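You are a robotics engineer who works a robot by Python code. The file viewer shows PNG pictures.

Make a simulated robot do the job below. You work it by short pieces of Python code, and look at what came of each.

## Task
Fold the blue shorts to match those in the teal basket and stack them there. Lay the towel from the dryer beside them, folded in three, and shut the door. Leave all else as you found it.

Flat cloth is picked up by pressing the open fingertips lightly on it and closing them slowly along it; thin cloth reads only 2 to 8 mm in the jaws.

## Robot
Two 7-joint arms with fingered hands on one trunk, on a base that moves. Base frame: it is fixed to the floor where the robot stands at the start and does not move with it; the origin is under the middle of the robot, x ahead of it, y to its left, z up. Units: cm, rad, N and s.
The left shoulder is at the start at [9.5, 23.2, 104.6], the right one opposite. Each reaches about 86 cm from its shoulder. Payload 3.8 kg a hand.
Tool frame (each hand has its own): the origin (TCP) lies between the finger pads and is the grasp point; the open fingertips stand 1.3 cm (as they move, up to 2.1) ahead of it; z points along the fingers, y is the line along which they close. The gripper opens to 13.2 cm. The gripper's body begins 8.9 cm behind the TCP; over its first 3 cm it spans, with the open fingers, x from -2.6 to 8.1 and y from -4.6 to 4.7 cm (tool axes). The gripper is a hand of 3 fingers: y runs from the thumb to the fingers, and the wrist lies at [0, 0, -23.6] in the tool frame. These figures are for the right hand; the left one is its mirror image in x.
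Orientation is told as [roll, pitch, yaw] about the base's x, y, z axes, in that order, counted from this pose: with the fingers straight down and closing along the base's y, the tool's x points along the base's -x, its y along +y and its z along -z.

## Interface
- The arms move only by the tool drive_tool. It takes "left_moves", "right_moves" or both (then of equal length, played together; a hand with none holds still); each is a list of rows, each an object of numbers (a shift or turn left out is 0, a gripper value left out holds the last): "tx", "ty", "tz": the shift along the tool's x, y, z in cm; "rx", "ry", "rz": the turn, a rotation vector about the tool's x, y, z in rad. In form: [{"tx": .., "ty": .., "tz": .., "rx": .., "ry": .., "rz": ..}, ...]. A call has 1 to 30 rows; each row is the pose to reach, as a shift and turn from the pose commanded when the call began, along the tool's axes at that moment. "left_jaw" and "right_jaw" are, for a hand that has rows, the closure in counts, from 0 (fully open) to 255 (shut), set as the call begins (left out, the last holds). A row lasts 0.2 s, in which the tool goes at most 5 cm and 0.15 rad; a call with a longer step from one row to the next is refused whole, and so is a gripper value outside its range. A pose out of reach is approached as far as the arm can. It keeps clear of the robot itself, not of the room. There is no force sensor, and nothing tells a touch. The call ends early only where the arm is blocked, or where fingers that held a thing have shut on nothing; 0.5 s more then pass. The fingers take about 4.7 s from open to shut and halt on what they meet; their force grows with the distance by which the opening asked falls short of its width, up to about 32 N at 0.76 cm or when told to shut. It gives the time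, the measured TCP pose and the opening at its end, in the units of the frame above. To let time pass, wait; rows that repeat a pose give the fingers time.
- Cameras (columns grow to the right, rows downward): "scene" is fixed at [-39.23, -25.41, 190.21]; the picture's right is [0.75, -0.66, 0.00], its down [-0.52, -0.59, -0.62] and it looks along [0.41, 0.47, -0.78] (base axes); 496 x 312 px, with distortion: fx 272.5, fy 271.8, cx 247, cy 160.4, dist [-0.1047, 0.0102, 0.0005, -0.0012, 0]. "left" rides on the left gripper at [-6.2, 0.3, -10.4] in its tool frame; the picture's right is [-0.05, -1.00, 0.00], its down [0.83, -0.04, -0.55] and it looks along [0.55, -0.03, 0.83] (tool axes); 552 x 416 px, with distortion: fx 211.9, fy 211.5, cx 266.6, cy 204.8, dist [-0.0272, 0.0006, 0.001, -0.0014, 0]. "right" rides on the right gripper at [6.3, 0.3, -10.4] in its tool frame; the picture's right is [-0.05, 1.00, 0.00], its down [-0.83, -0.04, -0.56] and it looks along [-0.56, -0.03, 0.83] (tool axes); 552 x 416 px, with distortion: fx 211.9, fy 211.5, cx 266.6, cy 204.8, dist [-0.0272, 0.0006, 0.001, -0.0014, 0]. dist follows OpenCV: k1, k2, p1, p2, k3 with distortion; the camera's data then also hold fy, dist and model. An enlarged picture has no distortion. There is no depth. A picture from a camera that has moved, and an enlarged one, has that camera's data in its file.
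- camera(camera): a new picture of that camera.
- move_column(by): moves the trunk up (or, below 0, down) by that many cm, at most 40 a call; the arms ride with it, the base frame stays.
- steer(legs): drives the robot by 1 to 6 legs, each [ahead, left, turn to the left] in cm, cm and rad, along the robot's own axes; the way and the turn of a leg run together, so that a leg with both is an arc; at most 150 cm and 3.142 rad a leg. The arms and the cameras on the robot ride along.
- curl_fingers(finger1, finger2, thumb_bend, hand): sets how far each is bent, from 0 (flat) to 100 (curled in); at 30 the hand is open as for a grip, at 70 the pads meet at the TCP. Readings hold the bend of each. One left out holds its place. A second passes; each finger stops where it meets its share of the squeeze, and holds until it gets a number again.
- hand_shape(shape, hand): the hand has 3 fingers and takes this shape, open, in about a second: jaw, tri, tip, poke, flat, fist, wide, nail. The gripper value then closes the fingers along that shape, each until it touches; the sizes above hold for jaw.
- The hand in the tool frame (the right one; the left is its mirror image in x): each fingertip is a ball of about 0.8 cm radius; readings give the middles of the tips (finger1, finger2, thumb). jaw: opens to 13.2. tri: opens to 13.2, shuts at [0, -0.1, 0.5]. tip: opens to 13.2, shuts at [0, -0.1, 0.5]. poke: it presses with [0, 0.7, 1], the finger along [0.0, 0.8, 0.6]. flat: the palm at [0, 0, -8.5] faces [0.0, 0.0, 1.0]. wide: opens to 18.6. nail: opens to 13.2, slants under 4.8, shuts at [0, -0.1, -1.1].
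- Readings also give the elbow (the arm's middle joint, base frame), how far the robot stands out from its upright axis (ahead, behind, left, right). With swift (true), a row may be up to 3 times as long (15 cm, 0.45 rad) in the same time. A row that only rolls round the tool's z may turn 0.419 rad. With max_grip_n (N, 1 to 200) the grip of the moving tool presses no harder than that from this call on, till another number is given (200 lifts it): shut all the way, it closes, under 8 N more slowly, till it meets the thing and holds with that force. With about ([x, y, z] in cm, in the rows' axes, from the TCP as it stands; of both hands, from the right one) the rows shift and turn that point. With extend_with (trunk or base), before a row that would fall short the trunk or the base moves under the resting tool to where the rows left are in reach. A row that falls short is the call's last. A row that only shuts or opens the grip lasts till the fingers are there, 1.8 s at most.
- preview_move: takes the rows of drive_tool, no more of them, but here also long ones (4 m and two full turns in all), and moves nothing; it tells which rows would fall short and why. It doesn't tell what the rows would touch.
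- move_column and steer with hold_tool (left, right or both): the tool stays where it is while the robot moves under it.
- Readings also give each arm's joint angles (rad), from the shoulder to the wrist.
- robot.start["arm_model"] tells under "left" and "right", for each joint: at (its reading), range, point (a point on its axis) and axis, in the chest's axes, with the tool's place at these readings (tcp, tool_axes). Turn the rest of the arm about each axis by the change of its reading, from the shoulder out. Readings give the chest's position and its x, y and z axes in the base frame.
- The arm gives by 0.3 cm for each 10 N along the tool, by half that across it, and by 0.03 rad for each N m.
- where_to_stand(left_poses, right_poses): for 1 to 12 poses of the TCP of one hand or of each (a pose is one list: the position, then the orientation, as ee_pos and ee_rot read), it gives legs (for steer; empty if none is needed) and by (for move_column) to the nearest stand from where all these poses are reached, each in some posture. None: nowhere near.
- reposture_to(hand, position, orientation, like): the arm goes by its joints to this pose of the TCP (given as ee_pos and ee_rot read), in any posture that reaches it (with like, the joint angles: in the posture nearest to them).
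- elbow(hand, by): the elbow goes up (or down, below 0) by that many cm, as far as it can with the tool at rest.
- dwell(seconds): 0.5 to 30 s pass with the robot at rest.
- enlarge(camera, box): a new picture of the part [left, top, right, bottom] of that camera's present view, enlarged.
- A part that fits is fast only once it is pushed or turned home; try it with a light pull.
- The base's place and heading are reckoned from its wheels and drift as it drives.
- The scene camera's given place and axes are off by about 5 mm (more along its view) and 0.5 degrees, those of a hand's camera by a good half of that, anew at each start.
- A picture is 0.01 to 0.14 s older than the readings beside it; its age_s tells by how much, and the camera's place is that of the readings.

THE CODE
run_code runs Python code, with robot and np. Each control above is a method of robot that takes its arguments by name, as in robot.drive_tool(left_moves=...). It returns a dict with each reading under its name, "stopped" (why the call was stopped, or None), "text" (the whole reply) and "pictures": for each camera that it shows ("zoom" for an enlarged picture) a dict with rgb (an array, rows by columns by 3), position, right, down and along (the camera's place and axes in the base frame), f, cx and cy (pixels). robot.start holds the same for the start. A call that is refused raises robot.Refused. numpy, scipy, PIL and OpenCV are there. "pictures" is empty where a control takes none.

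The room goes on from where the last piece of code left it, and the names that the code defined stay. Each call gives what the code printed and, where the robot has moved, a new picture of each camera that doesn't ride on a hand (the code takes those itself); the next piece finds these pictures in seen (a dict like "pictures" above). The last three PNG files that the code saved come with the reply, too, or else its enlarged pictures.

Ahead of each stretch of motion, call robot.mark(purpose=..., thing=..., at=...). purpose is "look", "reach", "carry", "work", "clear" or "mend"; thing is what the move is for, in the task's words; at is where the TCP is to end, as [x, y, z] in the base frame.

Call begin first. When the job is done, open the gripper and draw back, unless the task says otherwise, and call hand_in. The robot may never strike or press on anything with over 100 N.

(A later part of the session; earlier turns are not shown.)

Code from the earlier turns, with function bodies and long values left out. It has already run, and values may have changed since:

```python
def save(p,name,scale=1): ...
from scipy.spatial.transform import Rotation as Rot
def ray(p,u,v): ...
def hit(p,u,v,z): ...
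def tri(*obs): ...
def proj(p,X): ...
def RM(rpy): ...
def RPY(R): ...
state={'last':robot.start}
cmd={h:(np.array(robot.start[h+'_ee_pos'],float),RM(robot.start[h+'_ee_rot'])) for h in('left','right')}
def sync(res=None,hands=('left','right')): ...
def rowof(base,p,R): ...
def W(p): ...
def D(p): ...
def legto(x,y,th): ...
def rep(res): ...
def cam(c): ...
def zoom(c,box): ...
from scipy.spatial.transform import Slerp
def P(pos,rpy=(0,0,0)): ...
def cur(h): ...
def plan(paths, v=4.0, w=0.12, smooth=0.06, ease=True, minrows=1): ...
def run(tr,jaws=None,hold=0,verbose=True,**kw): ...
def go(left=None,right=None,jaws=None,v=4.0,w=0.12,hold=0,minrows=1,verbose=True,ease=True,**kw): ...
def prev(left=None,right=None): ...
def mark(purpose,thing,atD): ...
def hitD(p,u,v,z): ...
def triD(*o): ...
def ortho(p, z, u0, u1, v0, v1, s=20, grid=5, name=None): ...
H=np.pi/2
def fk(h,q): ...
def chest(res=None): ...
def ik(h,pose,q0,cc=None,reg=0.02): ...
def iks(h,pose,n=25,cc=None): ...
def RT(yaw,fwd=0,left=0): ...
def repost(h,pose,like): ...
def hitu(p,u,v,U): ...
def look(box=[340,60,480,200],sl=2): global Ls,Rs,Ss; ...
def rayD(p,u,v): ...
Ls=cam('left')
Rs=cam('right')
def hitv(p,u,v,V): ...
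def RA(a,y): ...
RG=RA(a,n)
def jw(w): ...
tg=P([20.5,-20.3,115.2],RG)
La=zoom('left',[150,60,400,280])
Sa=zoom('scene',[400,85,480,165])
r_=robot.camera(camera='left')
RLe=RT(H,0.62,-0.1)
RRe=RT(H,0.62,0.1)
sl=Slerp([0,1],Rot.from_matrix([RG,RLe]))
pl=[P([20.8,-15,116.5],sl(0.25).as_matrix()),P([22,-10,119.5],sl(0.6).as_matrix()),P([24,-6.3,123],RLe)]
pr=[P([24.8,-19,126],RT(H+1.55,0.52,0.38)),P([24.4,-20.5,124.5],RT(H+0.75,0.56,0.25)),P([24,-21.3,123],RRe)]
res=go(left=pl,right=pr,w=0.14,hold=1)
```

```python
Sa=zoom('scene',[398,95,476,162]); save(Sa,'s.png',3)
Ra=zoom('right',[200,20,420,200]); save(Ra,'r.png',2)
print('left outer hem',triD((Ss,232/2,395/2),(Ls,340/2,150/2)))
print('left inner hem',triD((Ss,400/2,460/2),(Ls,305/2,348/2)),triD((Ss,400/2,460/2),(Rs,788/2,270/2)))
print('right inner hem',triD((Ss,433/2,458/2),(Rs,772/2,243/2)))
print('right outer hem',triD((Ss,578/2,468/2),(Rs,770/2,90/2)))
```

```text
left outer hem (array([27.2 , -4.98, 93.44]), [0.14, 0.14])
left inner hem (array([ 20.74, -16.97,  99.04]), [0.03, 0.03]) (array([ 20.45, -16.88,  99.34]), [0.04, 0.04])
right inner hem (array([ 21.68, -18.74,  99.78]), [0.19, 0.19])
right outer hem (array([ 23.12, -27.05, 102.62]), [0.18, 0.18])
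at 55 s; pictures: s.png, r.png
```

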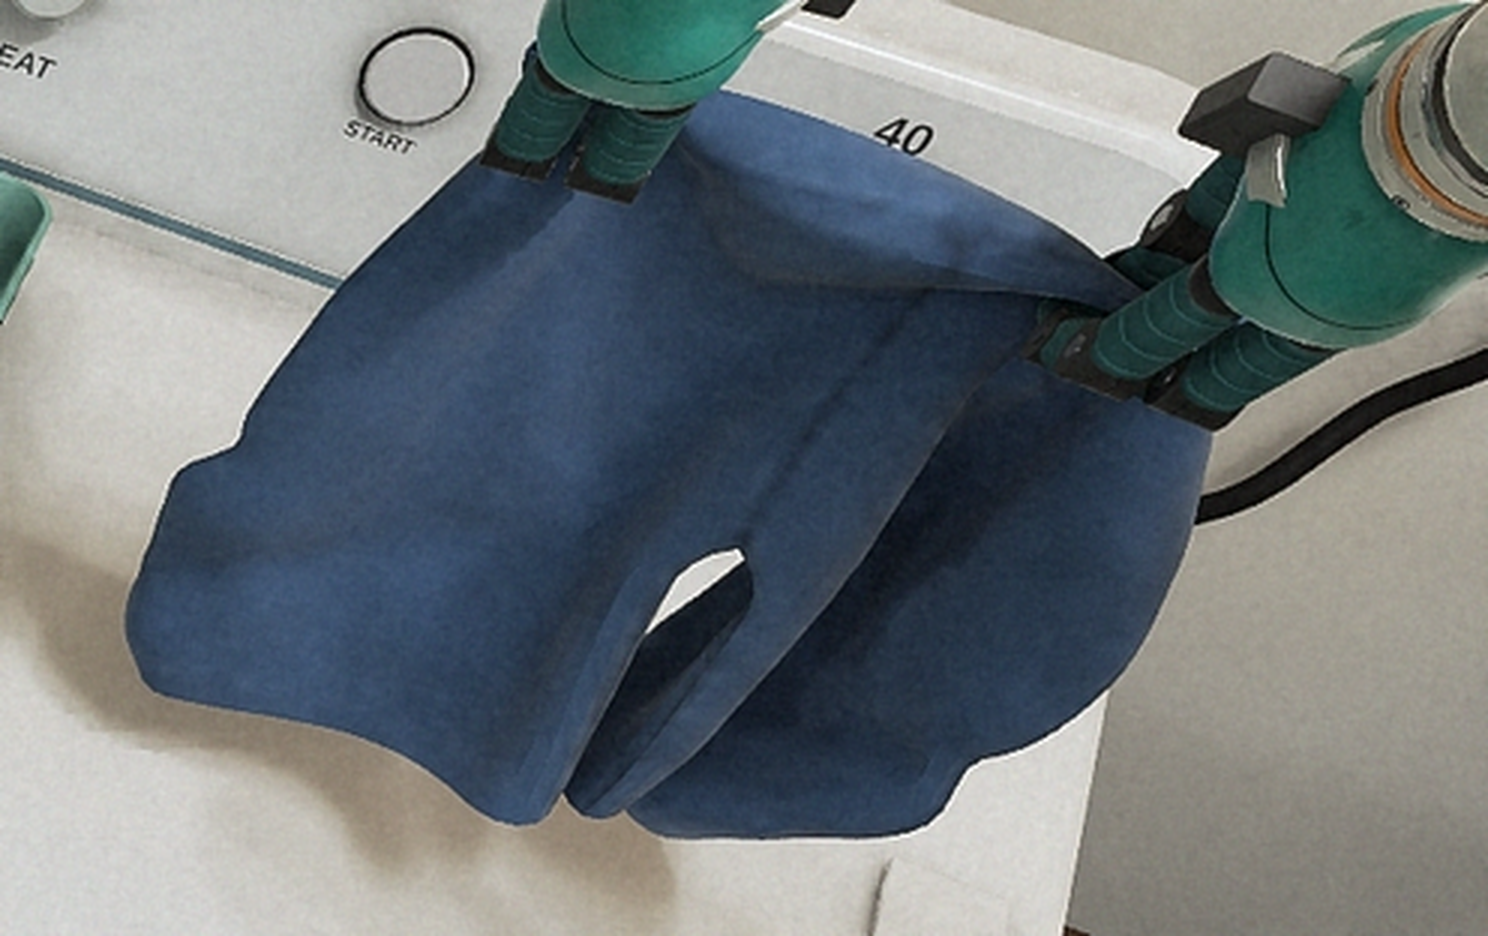

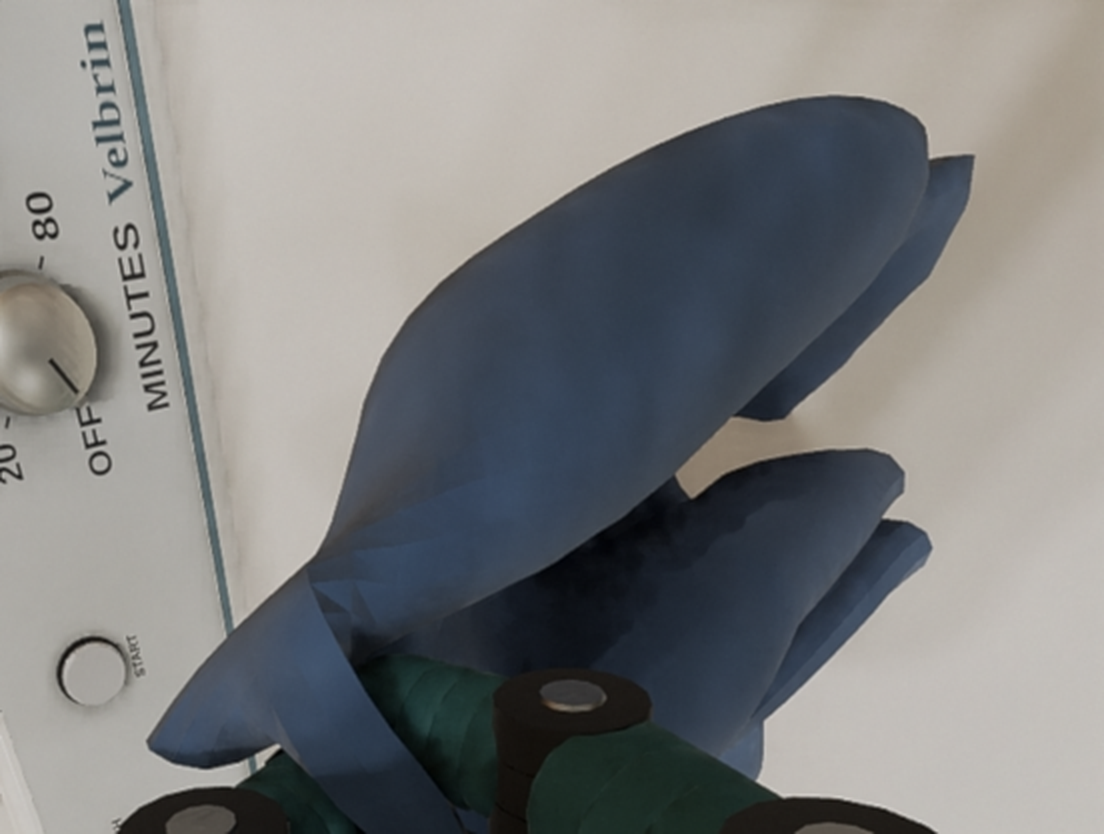

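```python
pl=[P([32,-4.8,124],RT(H,0.72,-0.1)),P([41,-3.5,122.5],RT(H,0.8,-0.1)),P([33,-3.5,113],RT(H,0.65,-0.1)),P([22,-3.5,103.5],RT(H,0.45,-0.08)),P([14,-3.5,97.5],RT(H,0.3,-0.05)),P([9.5,-3.5,95.2],RT(H,0.2,-0.05))]
pr=[P([32,-19.8,122.5],RT(H,0.72,0.1)),P([41,-18.5,120],RT(H,0.8,0.1)),P([34,-18.5,111],RT(H,0.65,0.1)),P([24,-18.5,102.5],RT(H,0.45,0.08)),P([16.5,-18.5,97.5],RT(H,0.3,0.05)),P([12.3,-18.5,95.2],RT(H,0.2,0.05))]
prev(left=pl,right=pr)
```

```text
every row is in reach
at 55 s; pictures: scene
```

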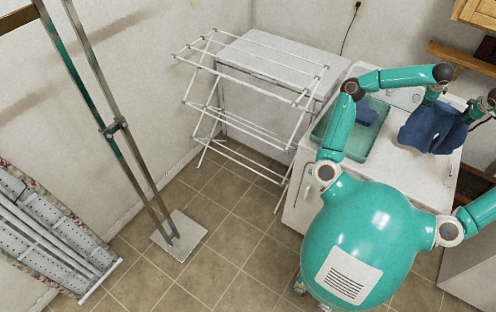

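```python
mark('carry','blue shorts (lay flat on the dryer)',[9.5,-3.5,95.2])
a=plan({'left':pl[:2],'right':pr[:2]},v=3.0)
res=run(a,verbose=False)
res=go(left=pl[2:],right=pr[2:],v=3.0)
look([375,110,475,195])
```

```text
left off cmd by [-0.19 -0.22  0.02]
   right off cmd by [-0.1   0.21  0.13]
t 60.3 stopped None
  left D [ 9.65 -3.6  95.22] rpyD [-0.21  0.05  1.56] w 0.0 elbowD [  8.  27. 119.] q [2.492, 0.956, -1.328, 2.19, -1.286, 1.501, 1.789]
  right D [ 12.27 -18.37  95.26] rpyD [-0.2  -0.05  1.57] w 0.0 elbowD [  3. -49. 117.] q [2.405, 1.3, -1.316, 2.276, -1.271, 1.517, 1.524]
  base D [-28.67  -6.12] 0.0 trunk [-33.0, 15.1] chest [-23.46  -5.96 102.93]
at 61 s; pictures: scene, l.png, r.png, s.png
```

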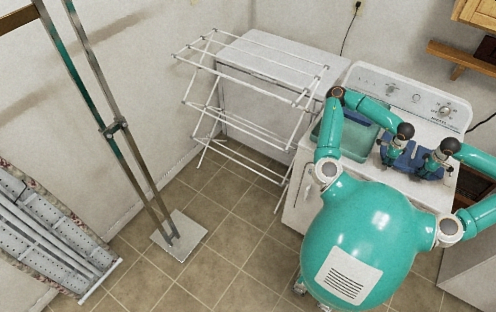

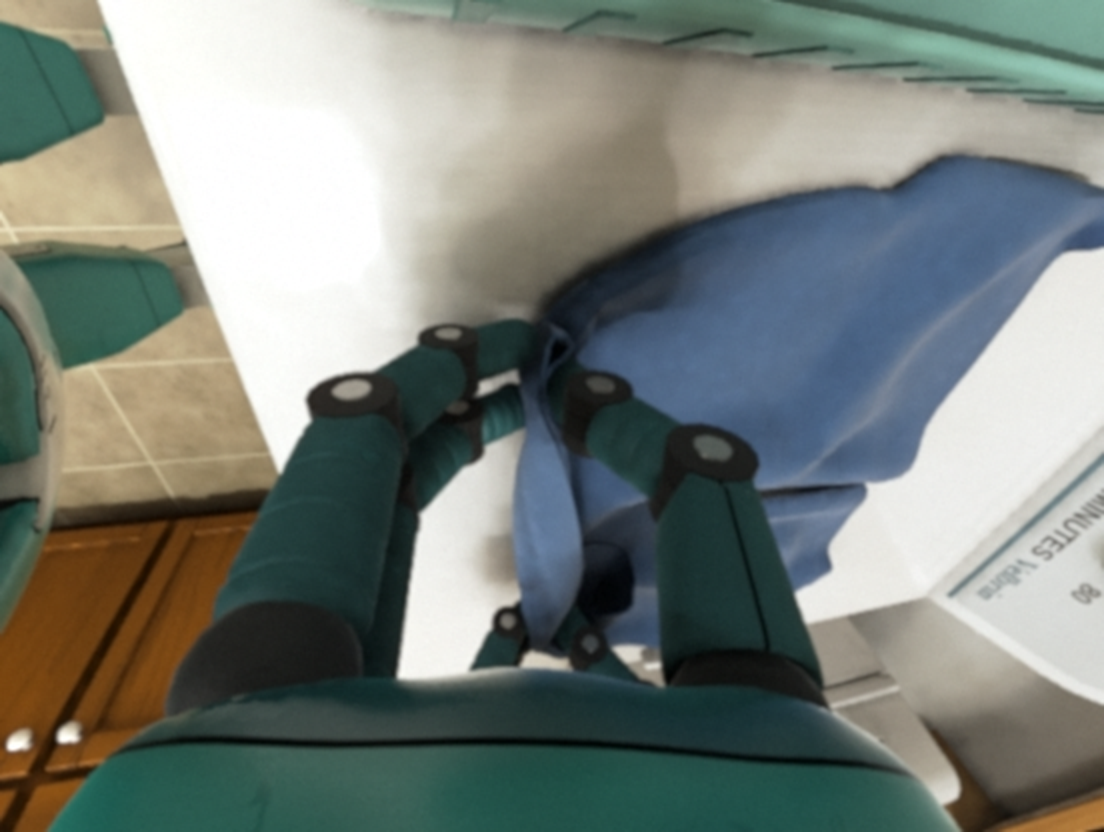

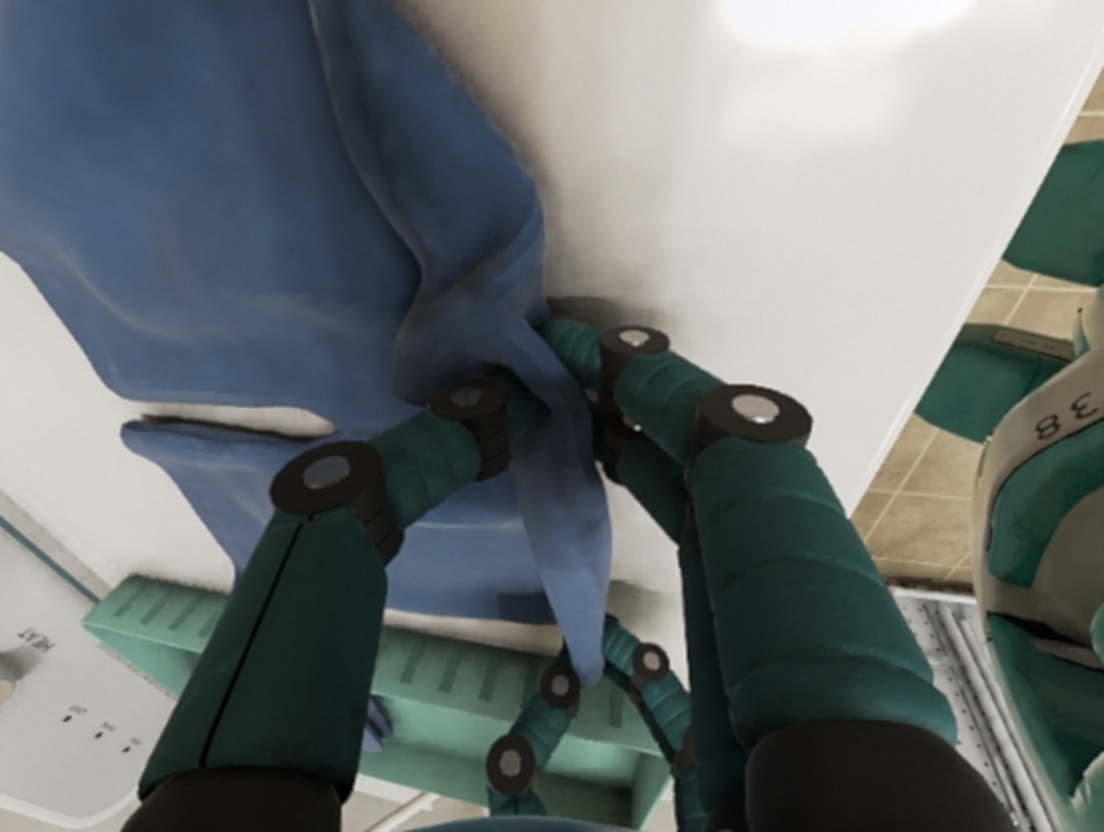

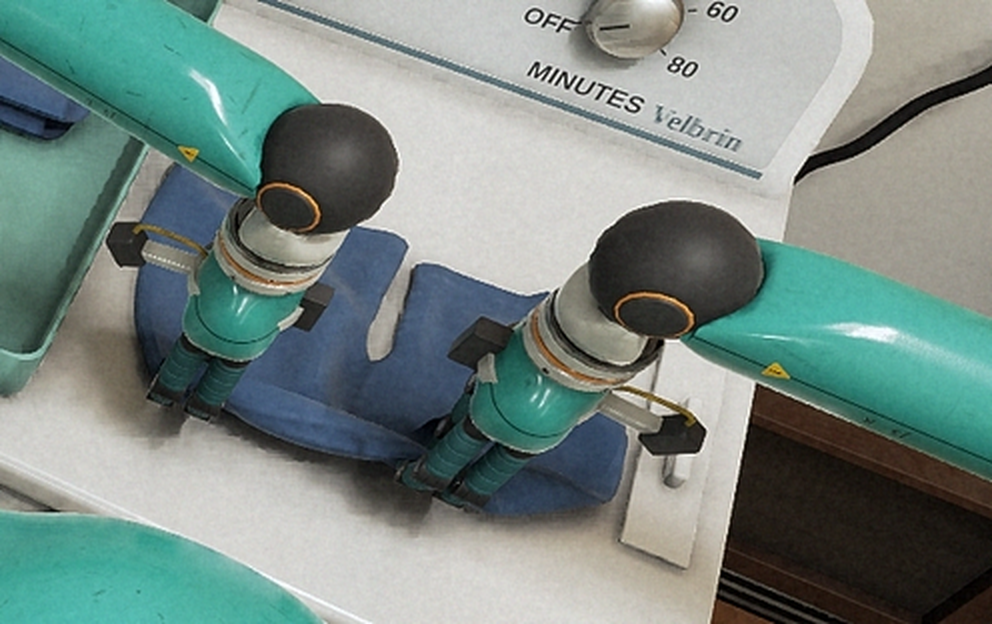

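```python
mark('clear','blue shorts',[12,-22,104])
p0=cmd['right']
res=run({'right':[p0]*4+plan({'right':[P([11,-19,99],RT(H,0.15,0.05)),P([13,-22,105],RT(H,0.1,0.0))]},v=2.5)['right']},jaws={'right':jw(4.5)})
look([375,110,475,195])
```

```text
t 63.9 stopped None
  left D [ 9.48 -3.51 95.19] rpyD [-0.21  0.05  1.56] w 0.0 elbowD [  8.  27. 119.] q [2.489, 0.958, -1.328, 2.194, -1.281, 1.501, 1.791]
  right D [ 12.92 -21.98 105.06] rpyD [-0.1  -0.01  1.58] w 4.48 elbowD [  2. -49. 119.] q [2.541, 1.318, -1.258, 1.986, -1.035, 1.796, 1.306]
  base D [-28.67  -6.13] 0.0 trunk [-33.0, 15.1] chest [-23.48  -5.98 102.97]
at 64 s; pictures: scene, l.png, r.png, s.png
```

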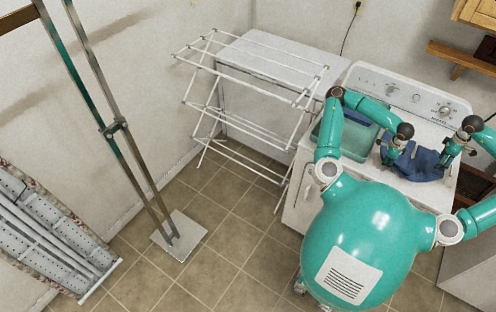

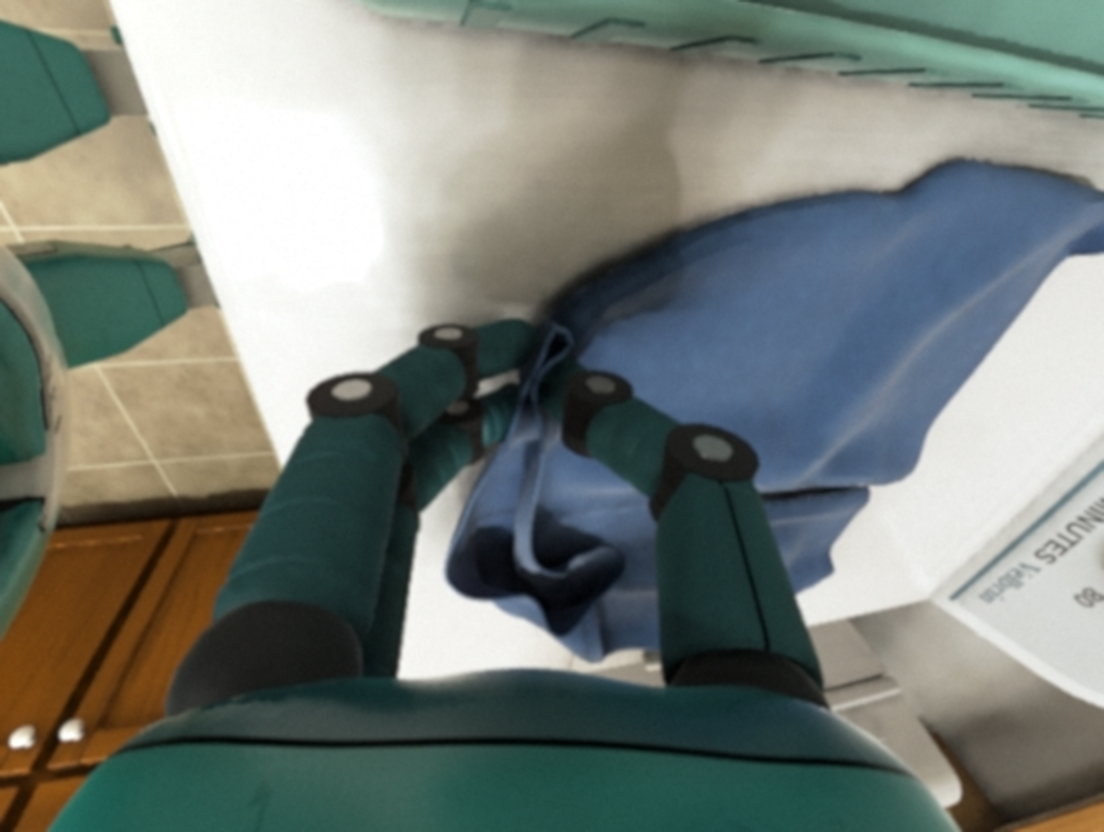

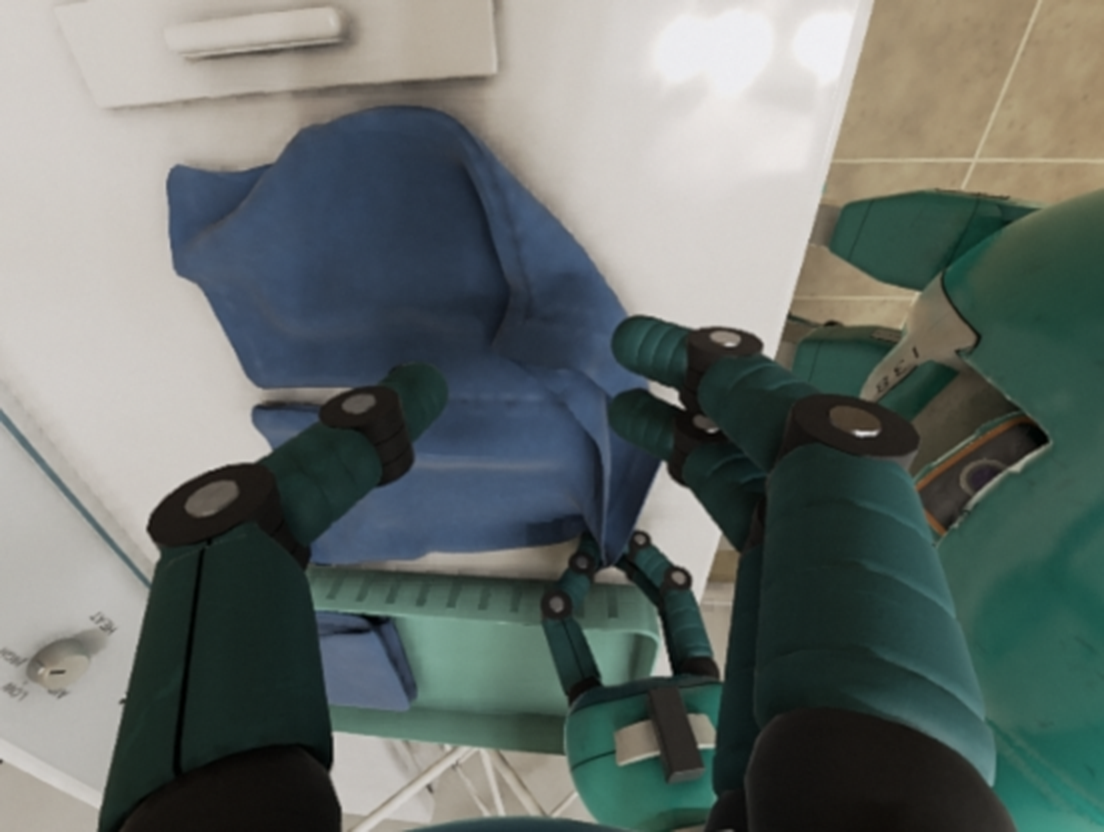

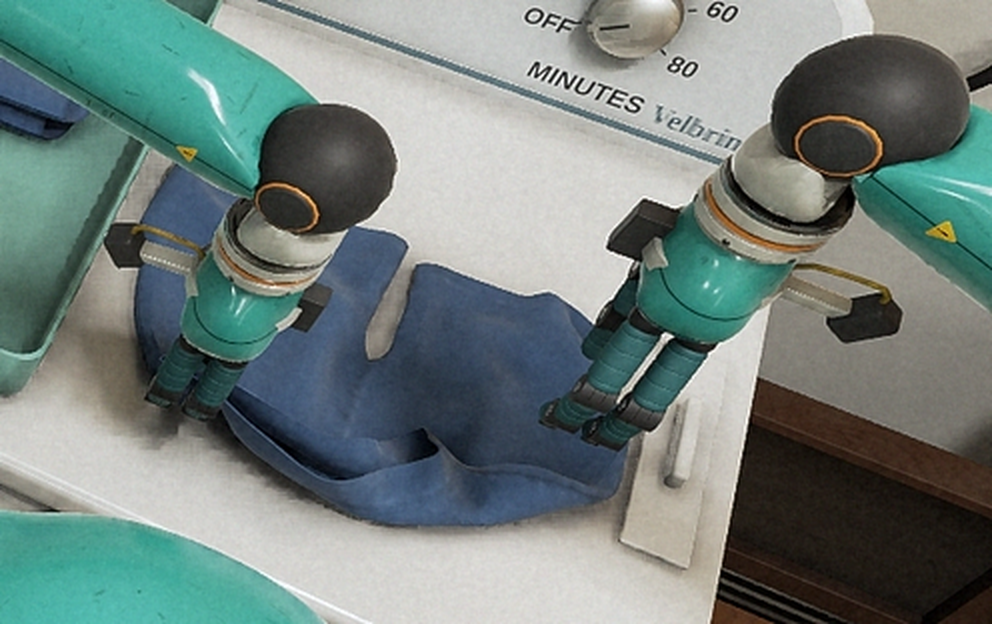

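```python
Sa=zoom('scene',[390,145,445,185]); save(Sa,'s.png',3)
Ra=zoom('right',[70,30,350,260]); save(Ra,'r.png',2)
La=zoom('left',[200,230,340,340]); save(La,'l.png',2)
```

```text
at 64 s; pictures: s.png, r.png, l.png
```

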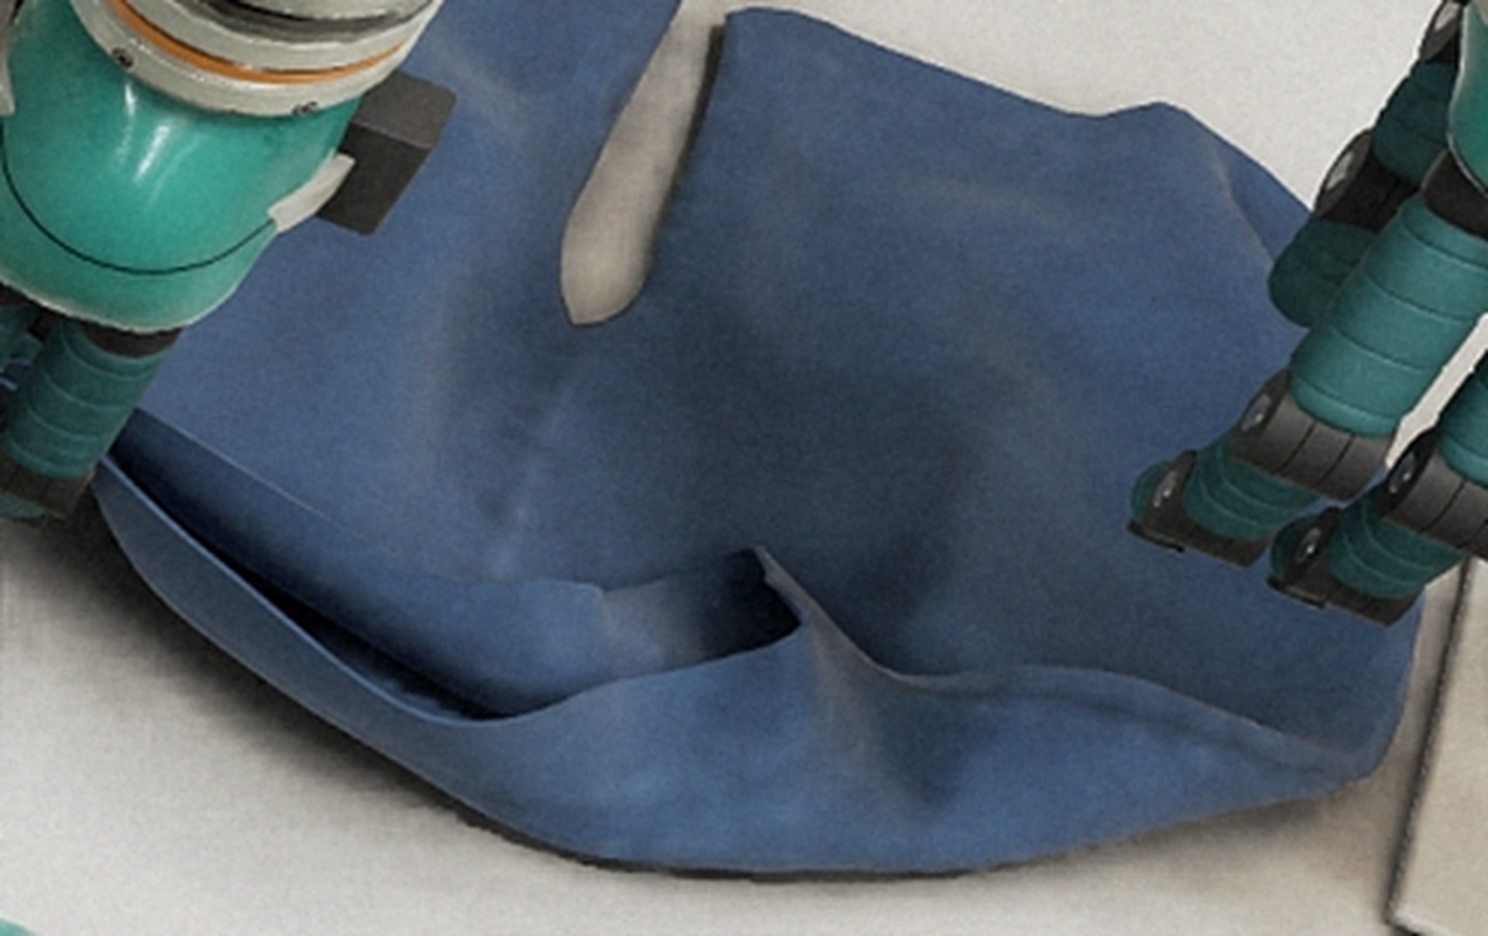

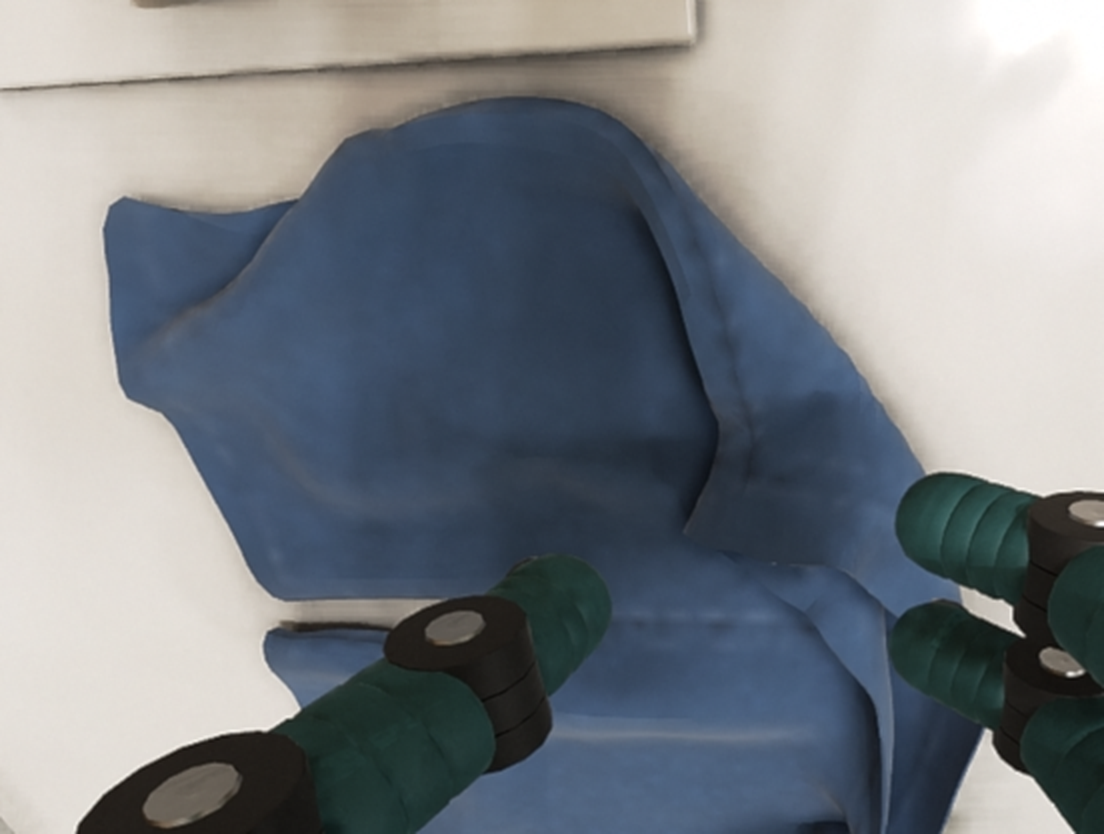

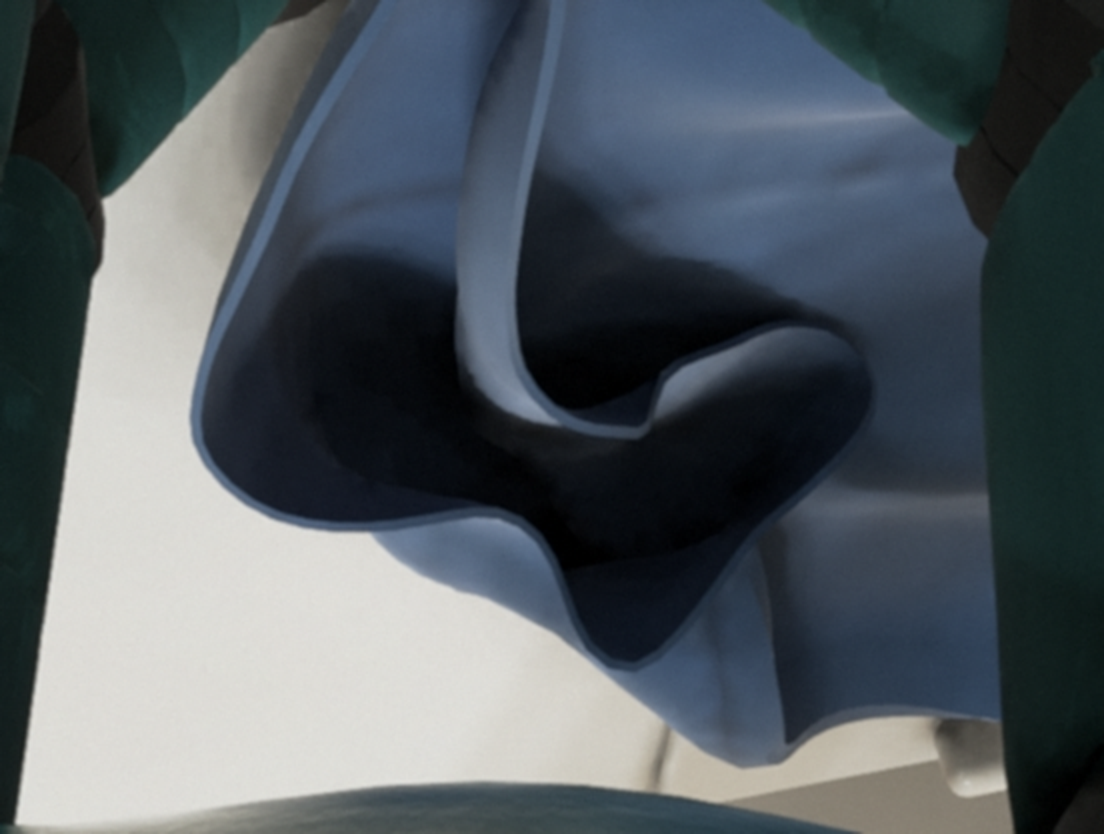

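```python
print('A',triD((La,625/2,665/2),(Sa,803/3,622/3)), triD((La,625/2,665/2),(Sa,757/3,550/3)))
print('B',triD((La,865/2,380/2),(Sa,757/3,550/3)), triD((La,865/2,380/2),(Ra,685/2,535/2)), triD((Sa,757/3,550/3),(Ra,685/2,535/2)))
print('A ra',triD((La,625/2,665/2),(Ra,755/2,550/2)),triD((La,625/2,665/2),(Ra,790/2,563/2)))
print('near',triD((La,200/2,430/2),(Sa,470/3,722/3)))
print('inner',triD((La,645/2,432/2),(Sa,600/3,592/3)))
print('crotch',hitD(Sa,580/3,322/3,92.6))
o=ortho(Rs,93,0,45,-36,8,s=20,name='o.png')
```

```text
A (array([ 11.71, -18.43,  95.71]), [0.22, 0.22]) (array([ 11.59, -16.93,  96.63]), [0.55, 0.55])
B (array([ 16.48, -18.19,  92.39]), [0.32, 0.32]) (array([ 16.39, -17.37,  92.7 ]), [0.44, 0.44]) (array([ 16.4 , -17.85,  93.3 ]), [0.4, 0.4])
A ra (array([ 12.8 , -18.44,  95.68]), [1.23, 1.23]) (array([ 12.23, -17.96,  95.79]), [0.75, 0.75])
near (array([  6.6 , -13.7 ,  94.54]), [0.4, 0.4])
inner (array([ 12.  , -15.37,  94.18]), [0.13, 0.13])
crotch [ 20.96 -13.89  92.6 ]
at 64 s; pictures: o.png
```

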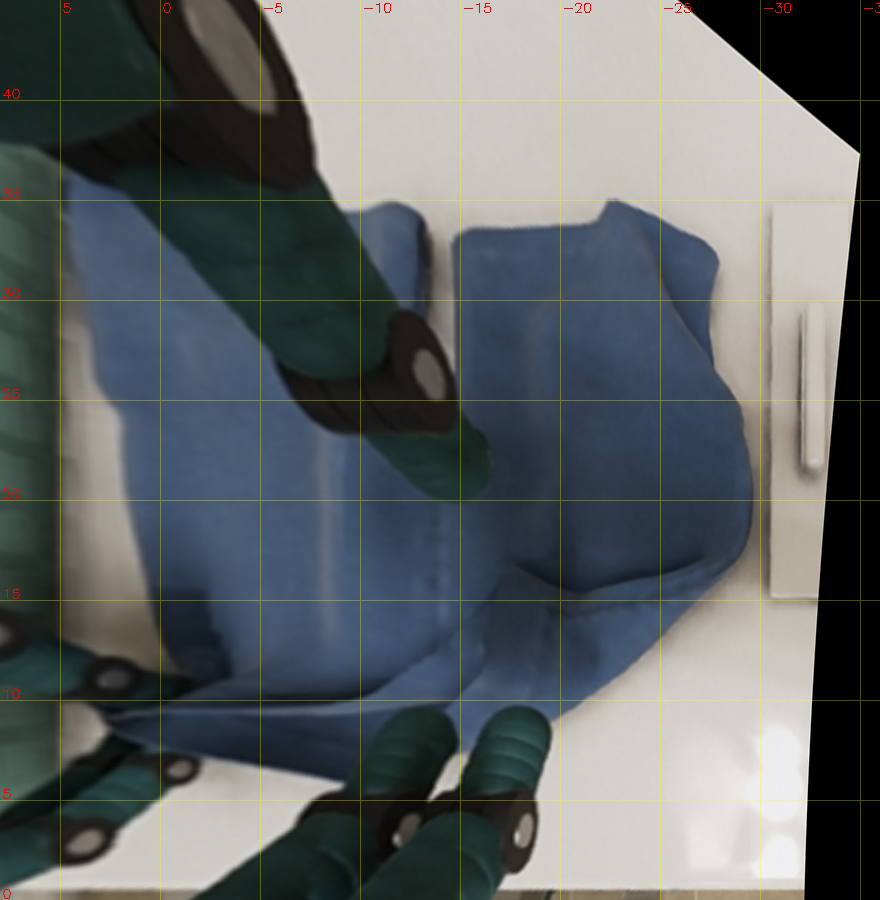

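```python
mark('reach','blue shorts (turned-over waist corner)',[13.3,-20.1,94.6])
res=go(right=[P([13.3,-20.1,99],RT(H)),P([13.3,-20.1,94.6],RT(H))],jaws={'right':jw(5.0)},v=2.5)
La=zoom('left',[200,230,340,340]); save(La,'l.png',2)
Ra=zoom('right',[130,80,410,290]); save(Ra,'r.png',2)
```

```text
t 65.5 stopped None
  left D [ 9.48 -3.5  95.2 ] rpyD [-0.21  0.05  1.56] w 0.0 elbowD [  8.  27. 119.] q [2.491, 0.958, -1.326, 2.192, -1.279, 1.501, 1.791]
  right D [ 13.29 -20.05  94.63] rpyD [-0.   -0.    1.57] w 4.93 elbowD [  4. -49. 116.] q [2.363, 1.267, -1.353, 2.091, -1.143, 1.611, 1.358]
  base D [-28.67  -6.12] 0.0 trunk [-33.0, 15.1] chest [-23.46  -5.97 102.93]
at 66 s; pictures: scene, l.png, r.png
```

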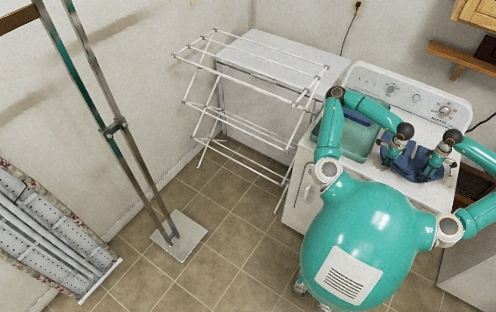

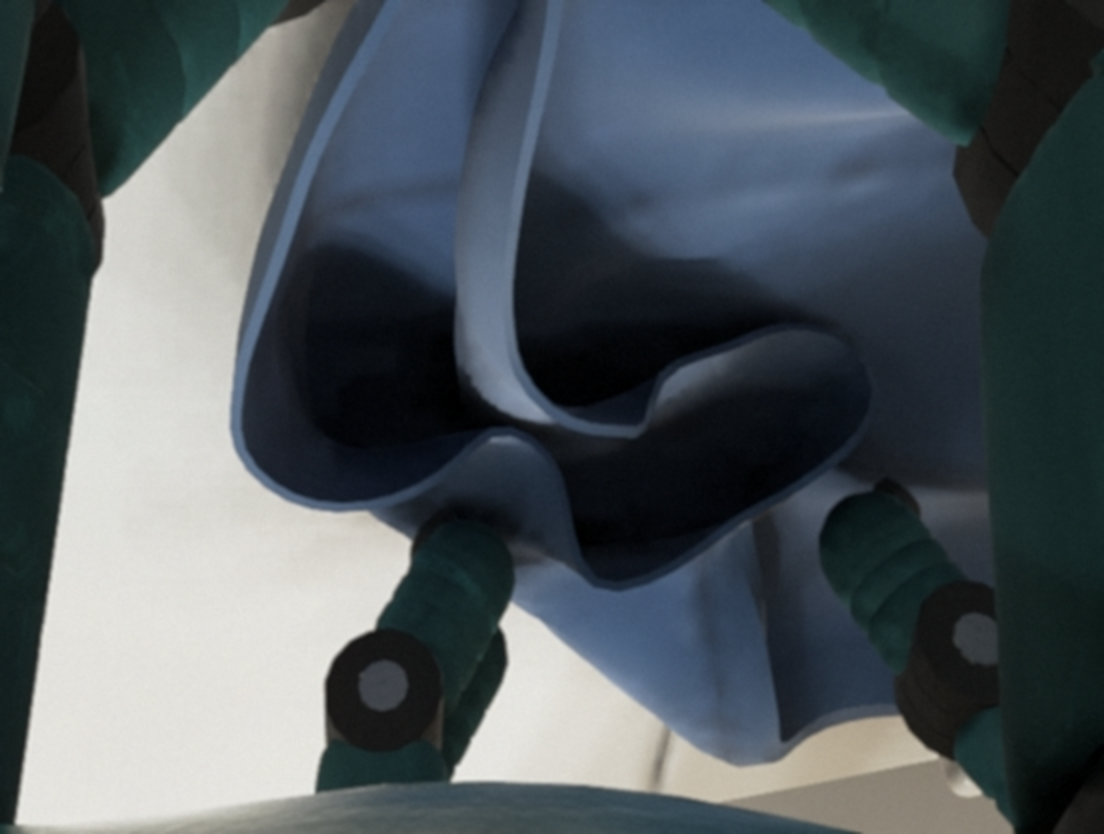

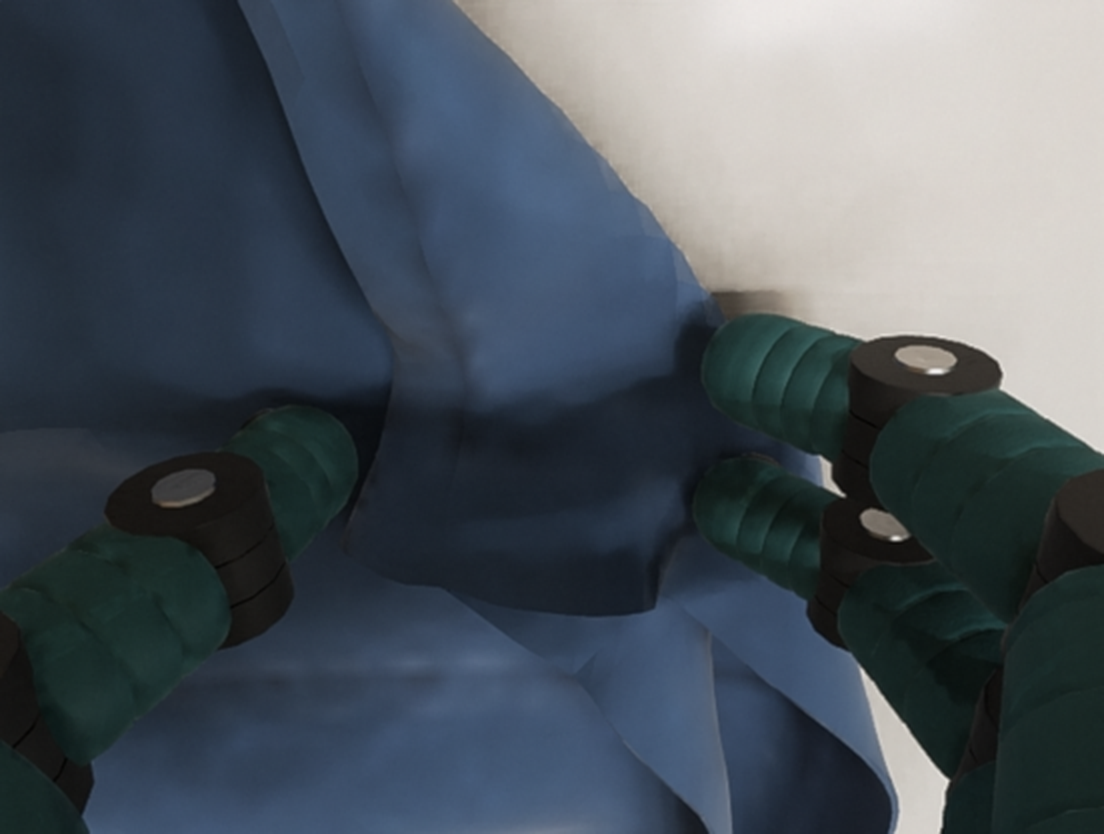

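```python
mark('work','blue shorts (turn the waist corner out)',[7.5,-23.5,95.3])
tg=P([13.5,-20.1,94.2],RT(H))
res=run({'right':[tg]*8},jaws={'right':255})
print(res['right_fingertips'])
La=zoom('left',[200,230,340,340]); save(La,'l.png',2)
Ra=zoom('right',[130,80,410,290]); save(Ra,'r.png',2)
```

```text
t 67.6 stopped None
  left D [ 9.49 -3.51 95.2 ] rpyD [-0.21  0.05  1.56] w 0.0 elbowD [  8.  27. 119.] q [2.491, 0.958, -1.326, 2.192, -1.279, 1.501, 1.791]
  right D [ 13.46 -20.09  94.21] rpyD [-0.   -0.    1.57] w 0.0 elbowD [  4. -49. 116.] q [2.354, 1.267, -1.354, 2.093, -1.152, 1.606, 1.356]
  base D [-28.67  -6.12] 0.0 trunk [-33.0, 15.1] chest [-23.46  -5.97 102.93]
[[1.16, 0.98, 0.54], [-1.2, 0.94, 0.66], [0.05, -0.56, 0.64]]
at 68 s; pictures: scene, l.png, r.png
```

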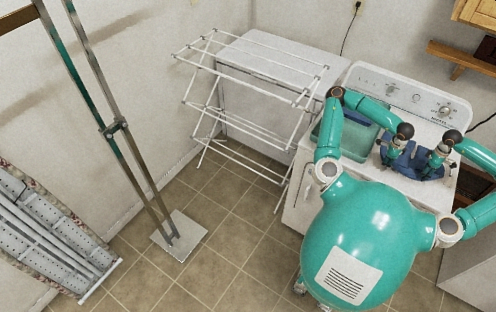

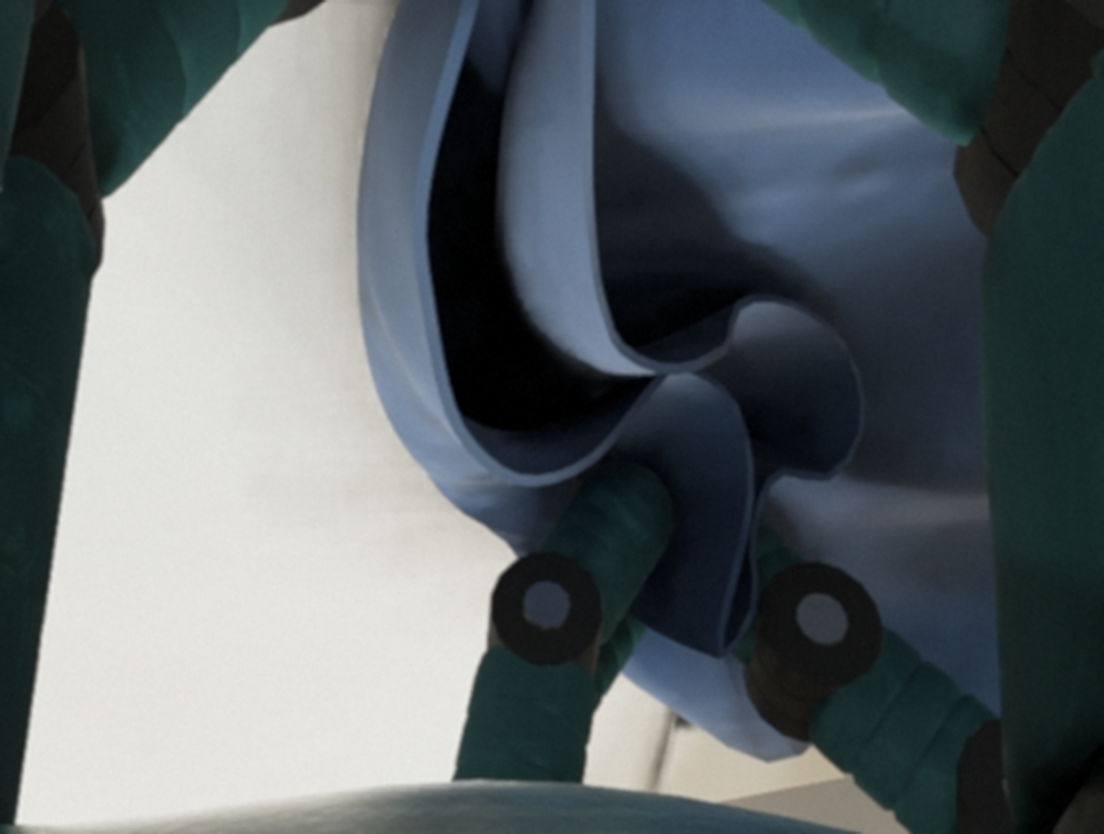

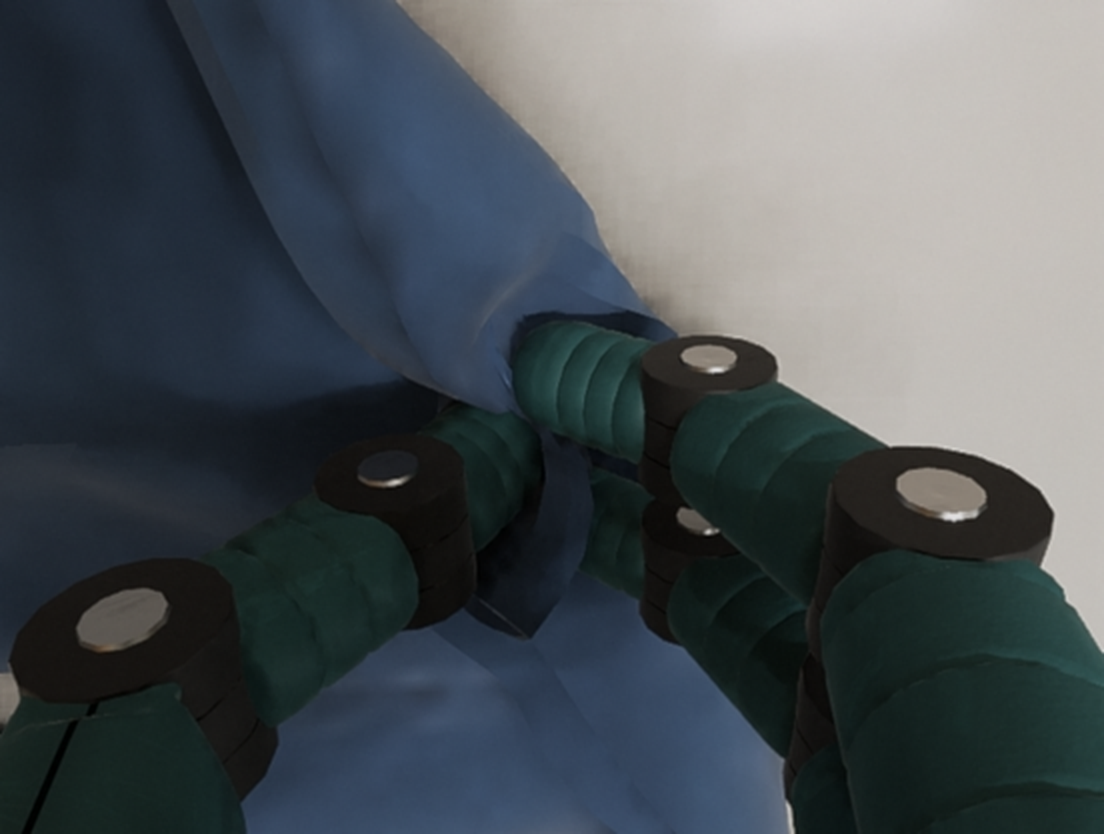

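```python
pr=[P([13,-20,97.5],RT(H+0.2)),P([10,-21,98.5],RT(H+0.55)),P([7.2,-22.8,95.6],RT(H+0.9))]
pl=[P([9.2,-3.5,95.4],RT(H,0.2,-0.05)),P([8.4,-3.5,95.4],RT(H,0.2,-0.05)),P([7.0,-3.5,95.0],RT(H,0.2,-0.05))]
prev(left=pl,right=pr)
res=go(left=pl,right=pr,v=2.0)
look([375,115,475,195])
```

```text
every row is in reach
t 70.5 stopped None
  left D [ 6.99 -3.51 94.96] rpyD [-0.21  0.05  1.56] w 0.0 elbowD [  8.  27. 120.] q [2.522, 0.951, -1.325, 2.262, -1.257, 1.478, 1.871]
  right D [  7.19 -22.76  95.61] rpyD [0.   0.   2.47] w 0.0 elbowD [  2. -52. 115.] q [2.3, 1.393, -1.175, 2.299, -1.054, 1.667, 0.571]
  base D [-28.67  -6.12] 0.0 trunk [-33.0, 15.1] chest [-23.46  -5.97 102.96]
at 71 s; pictures: scene, l.png, r.png, s.png
```

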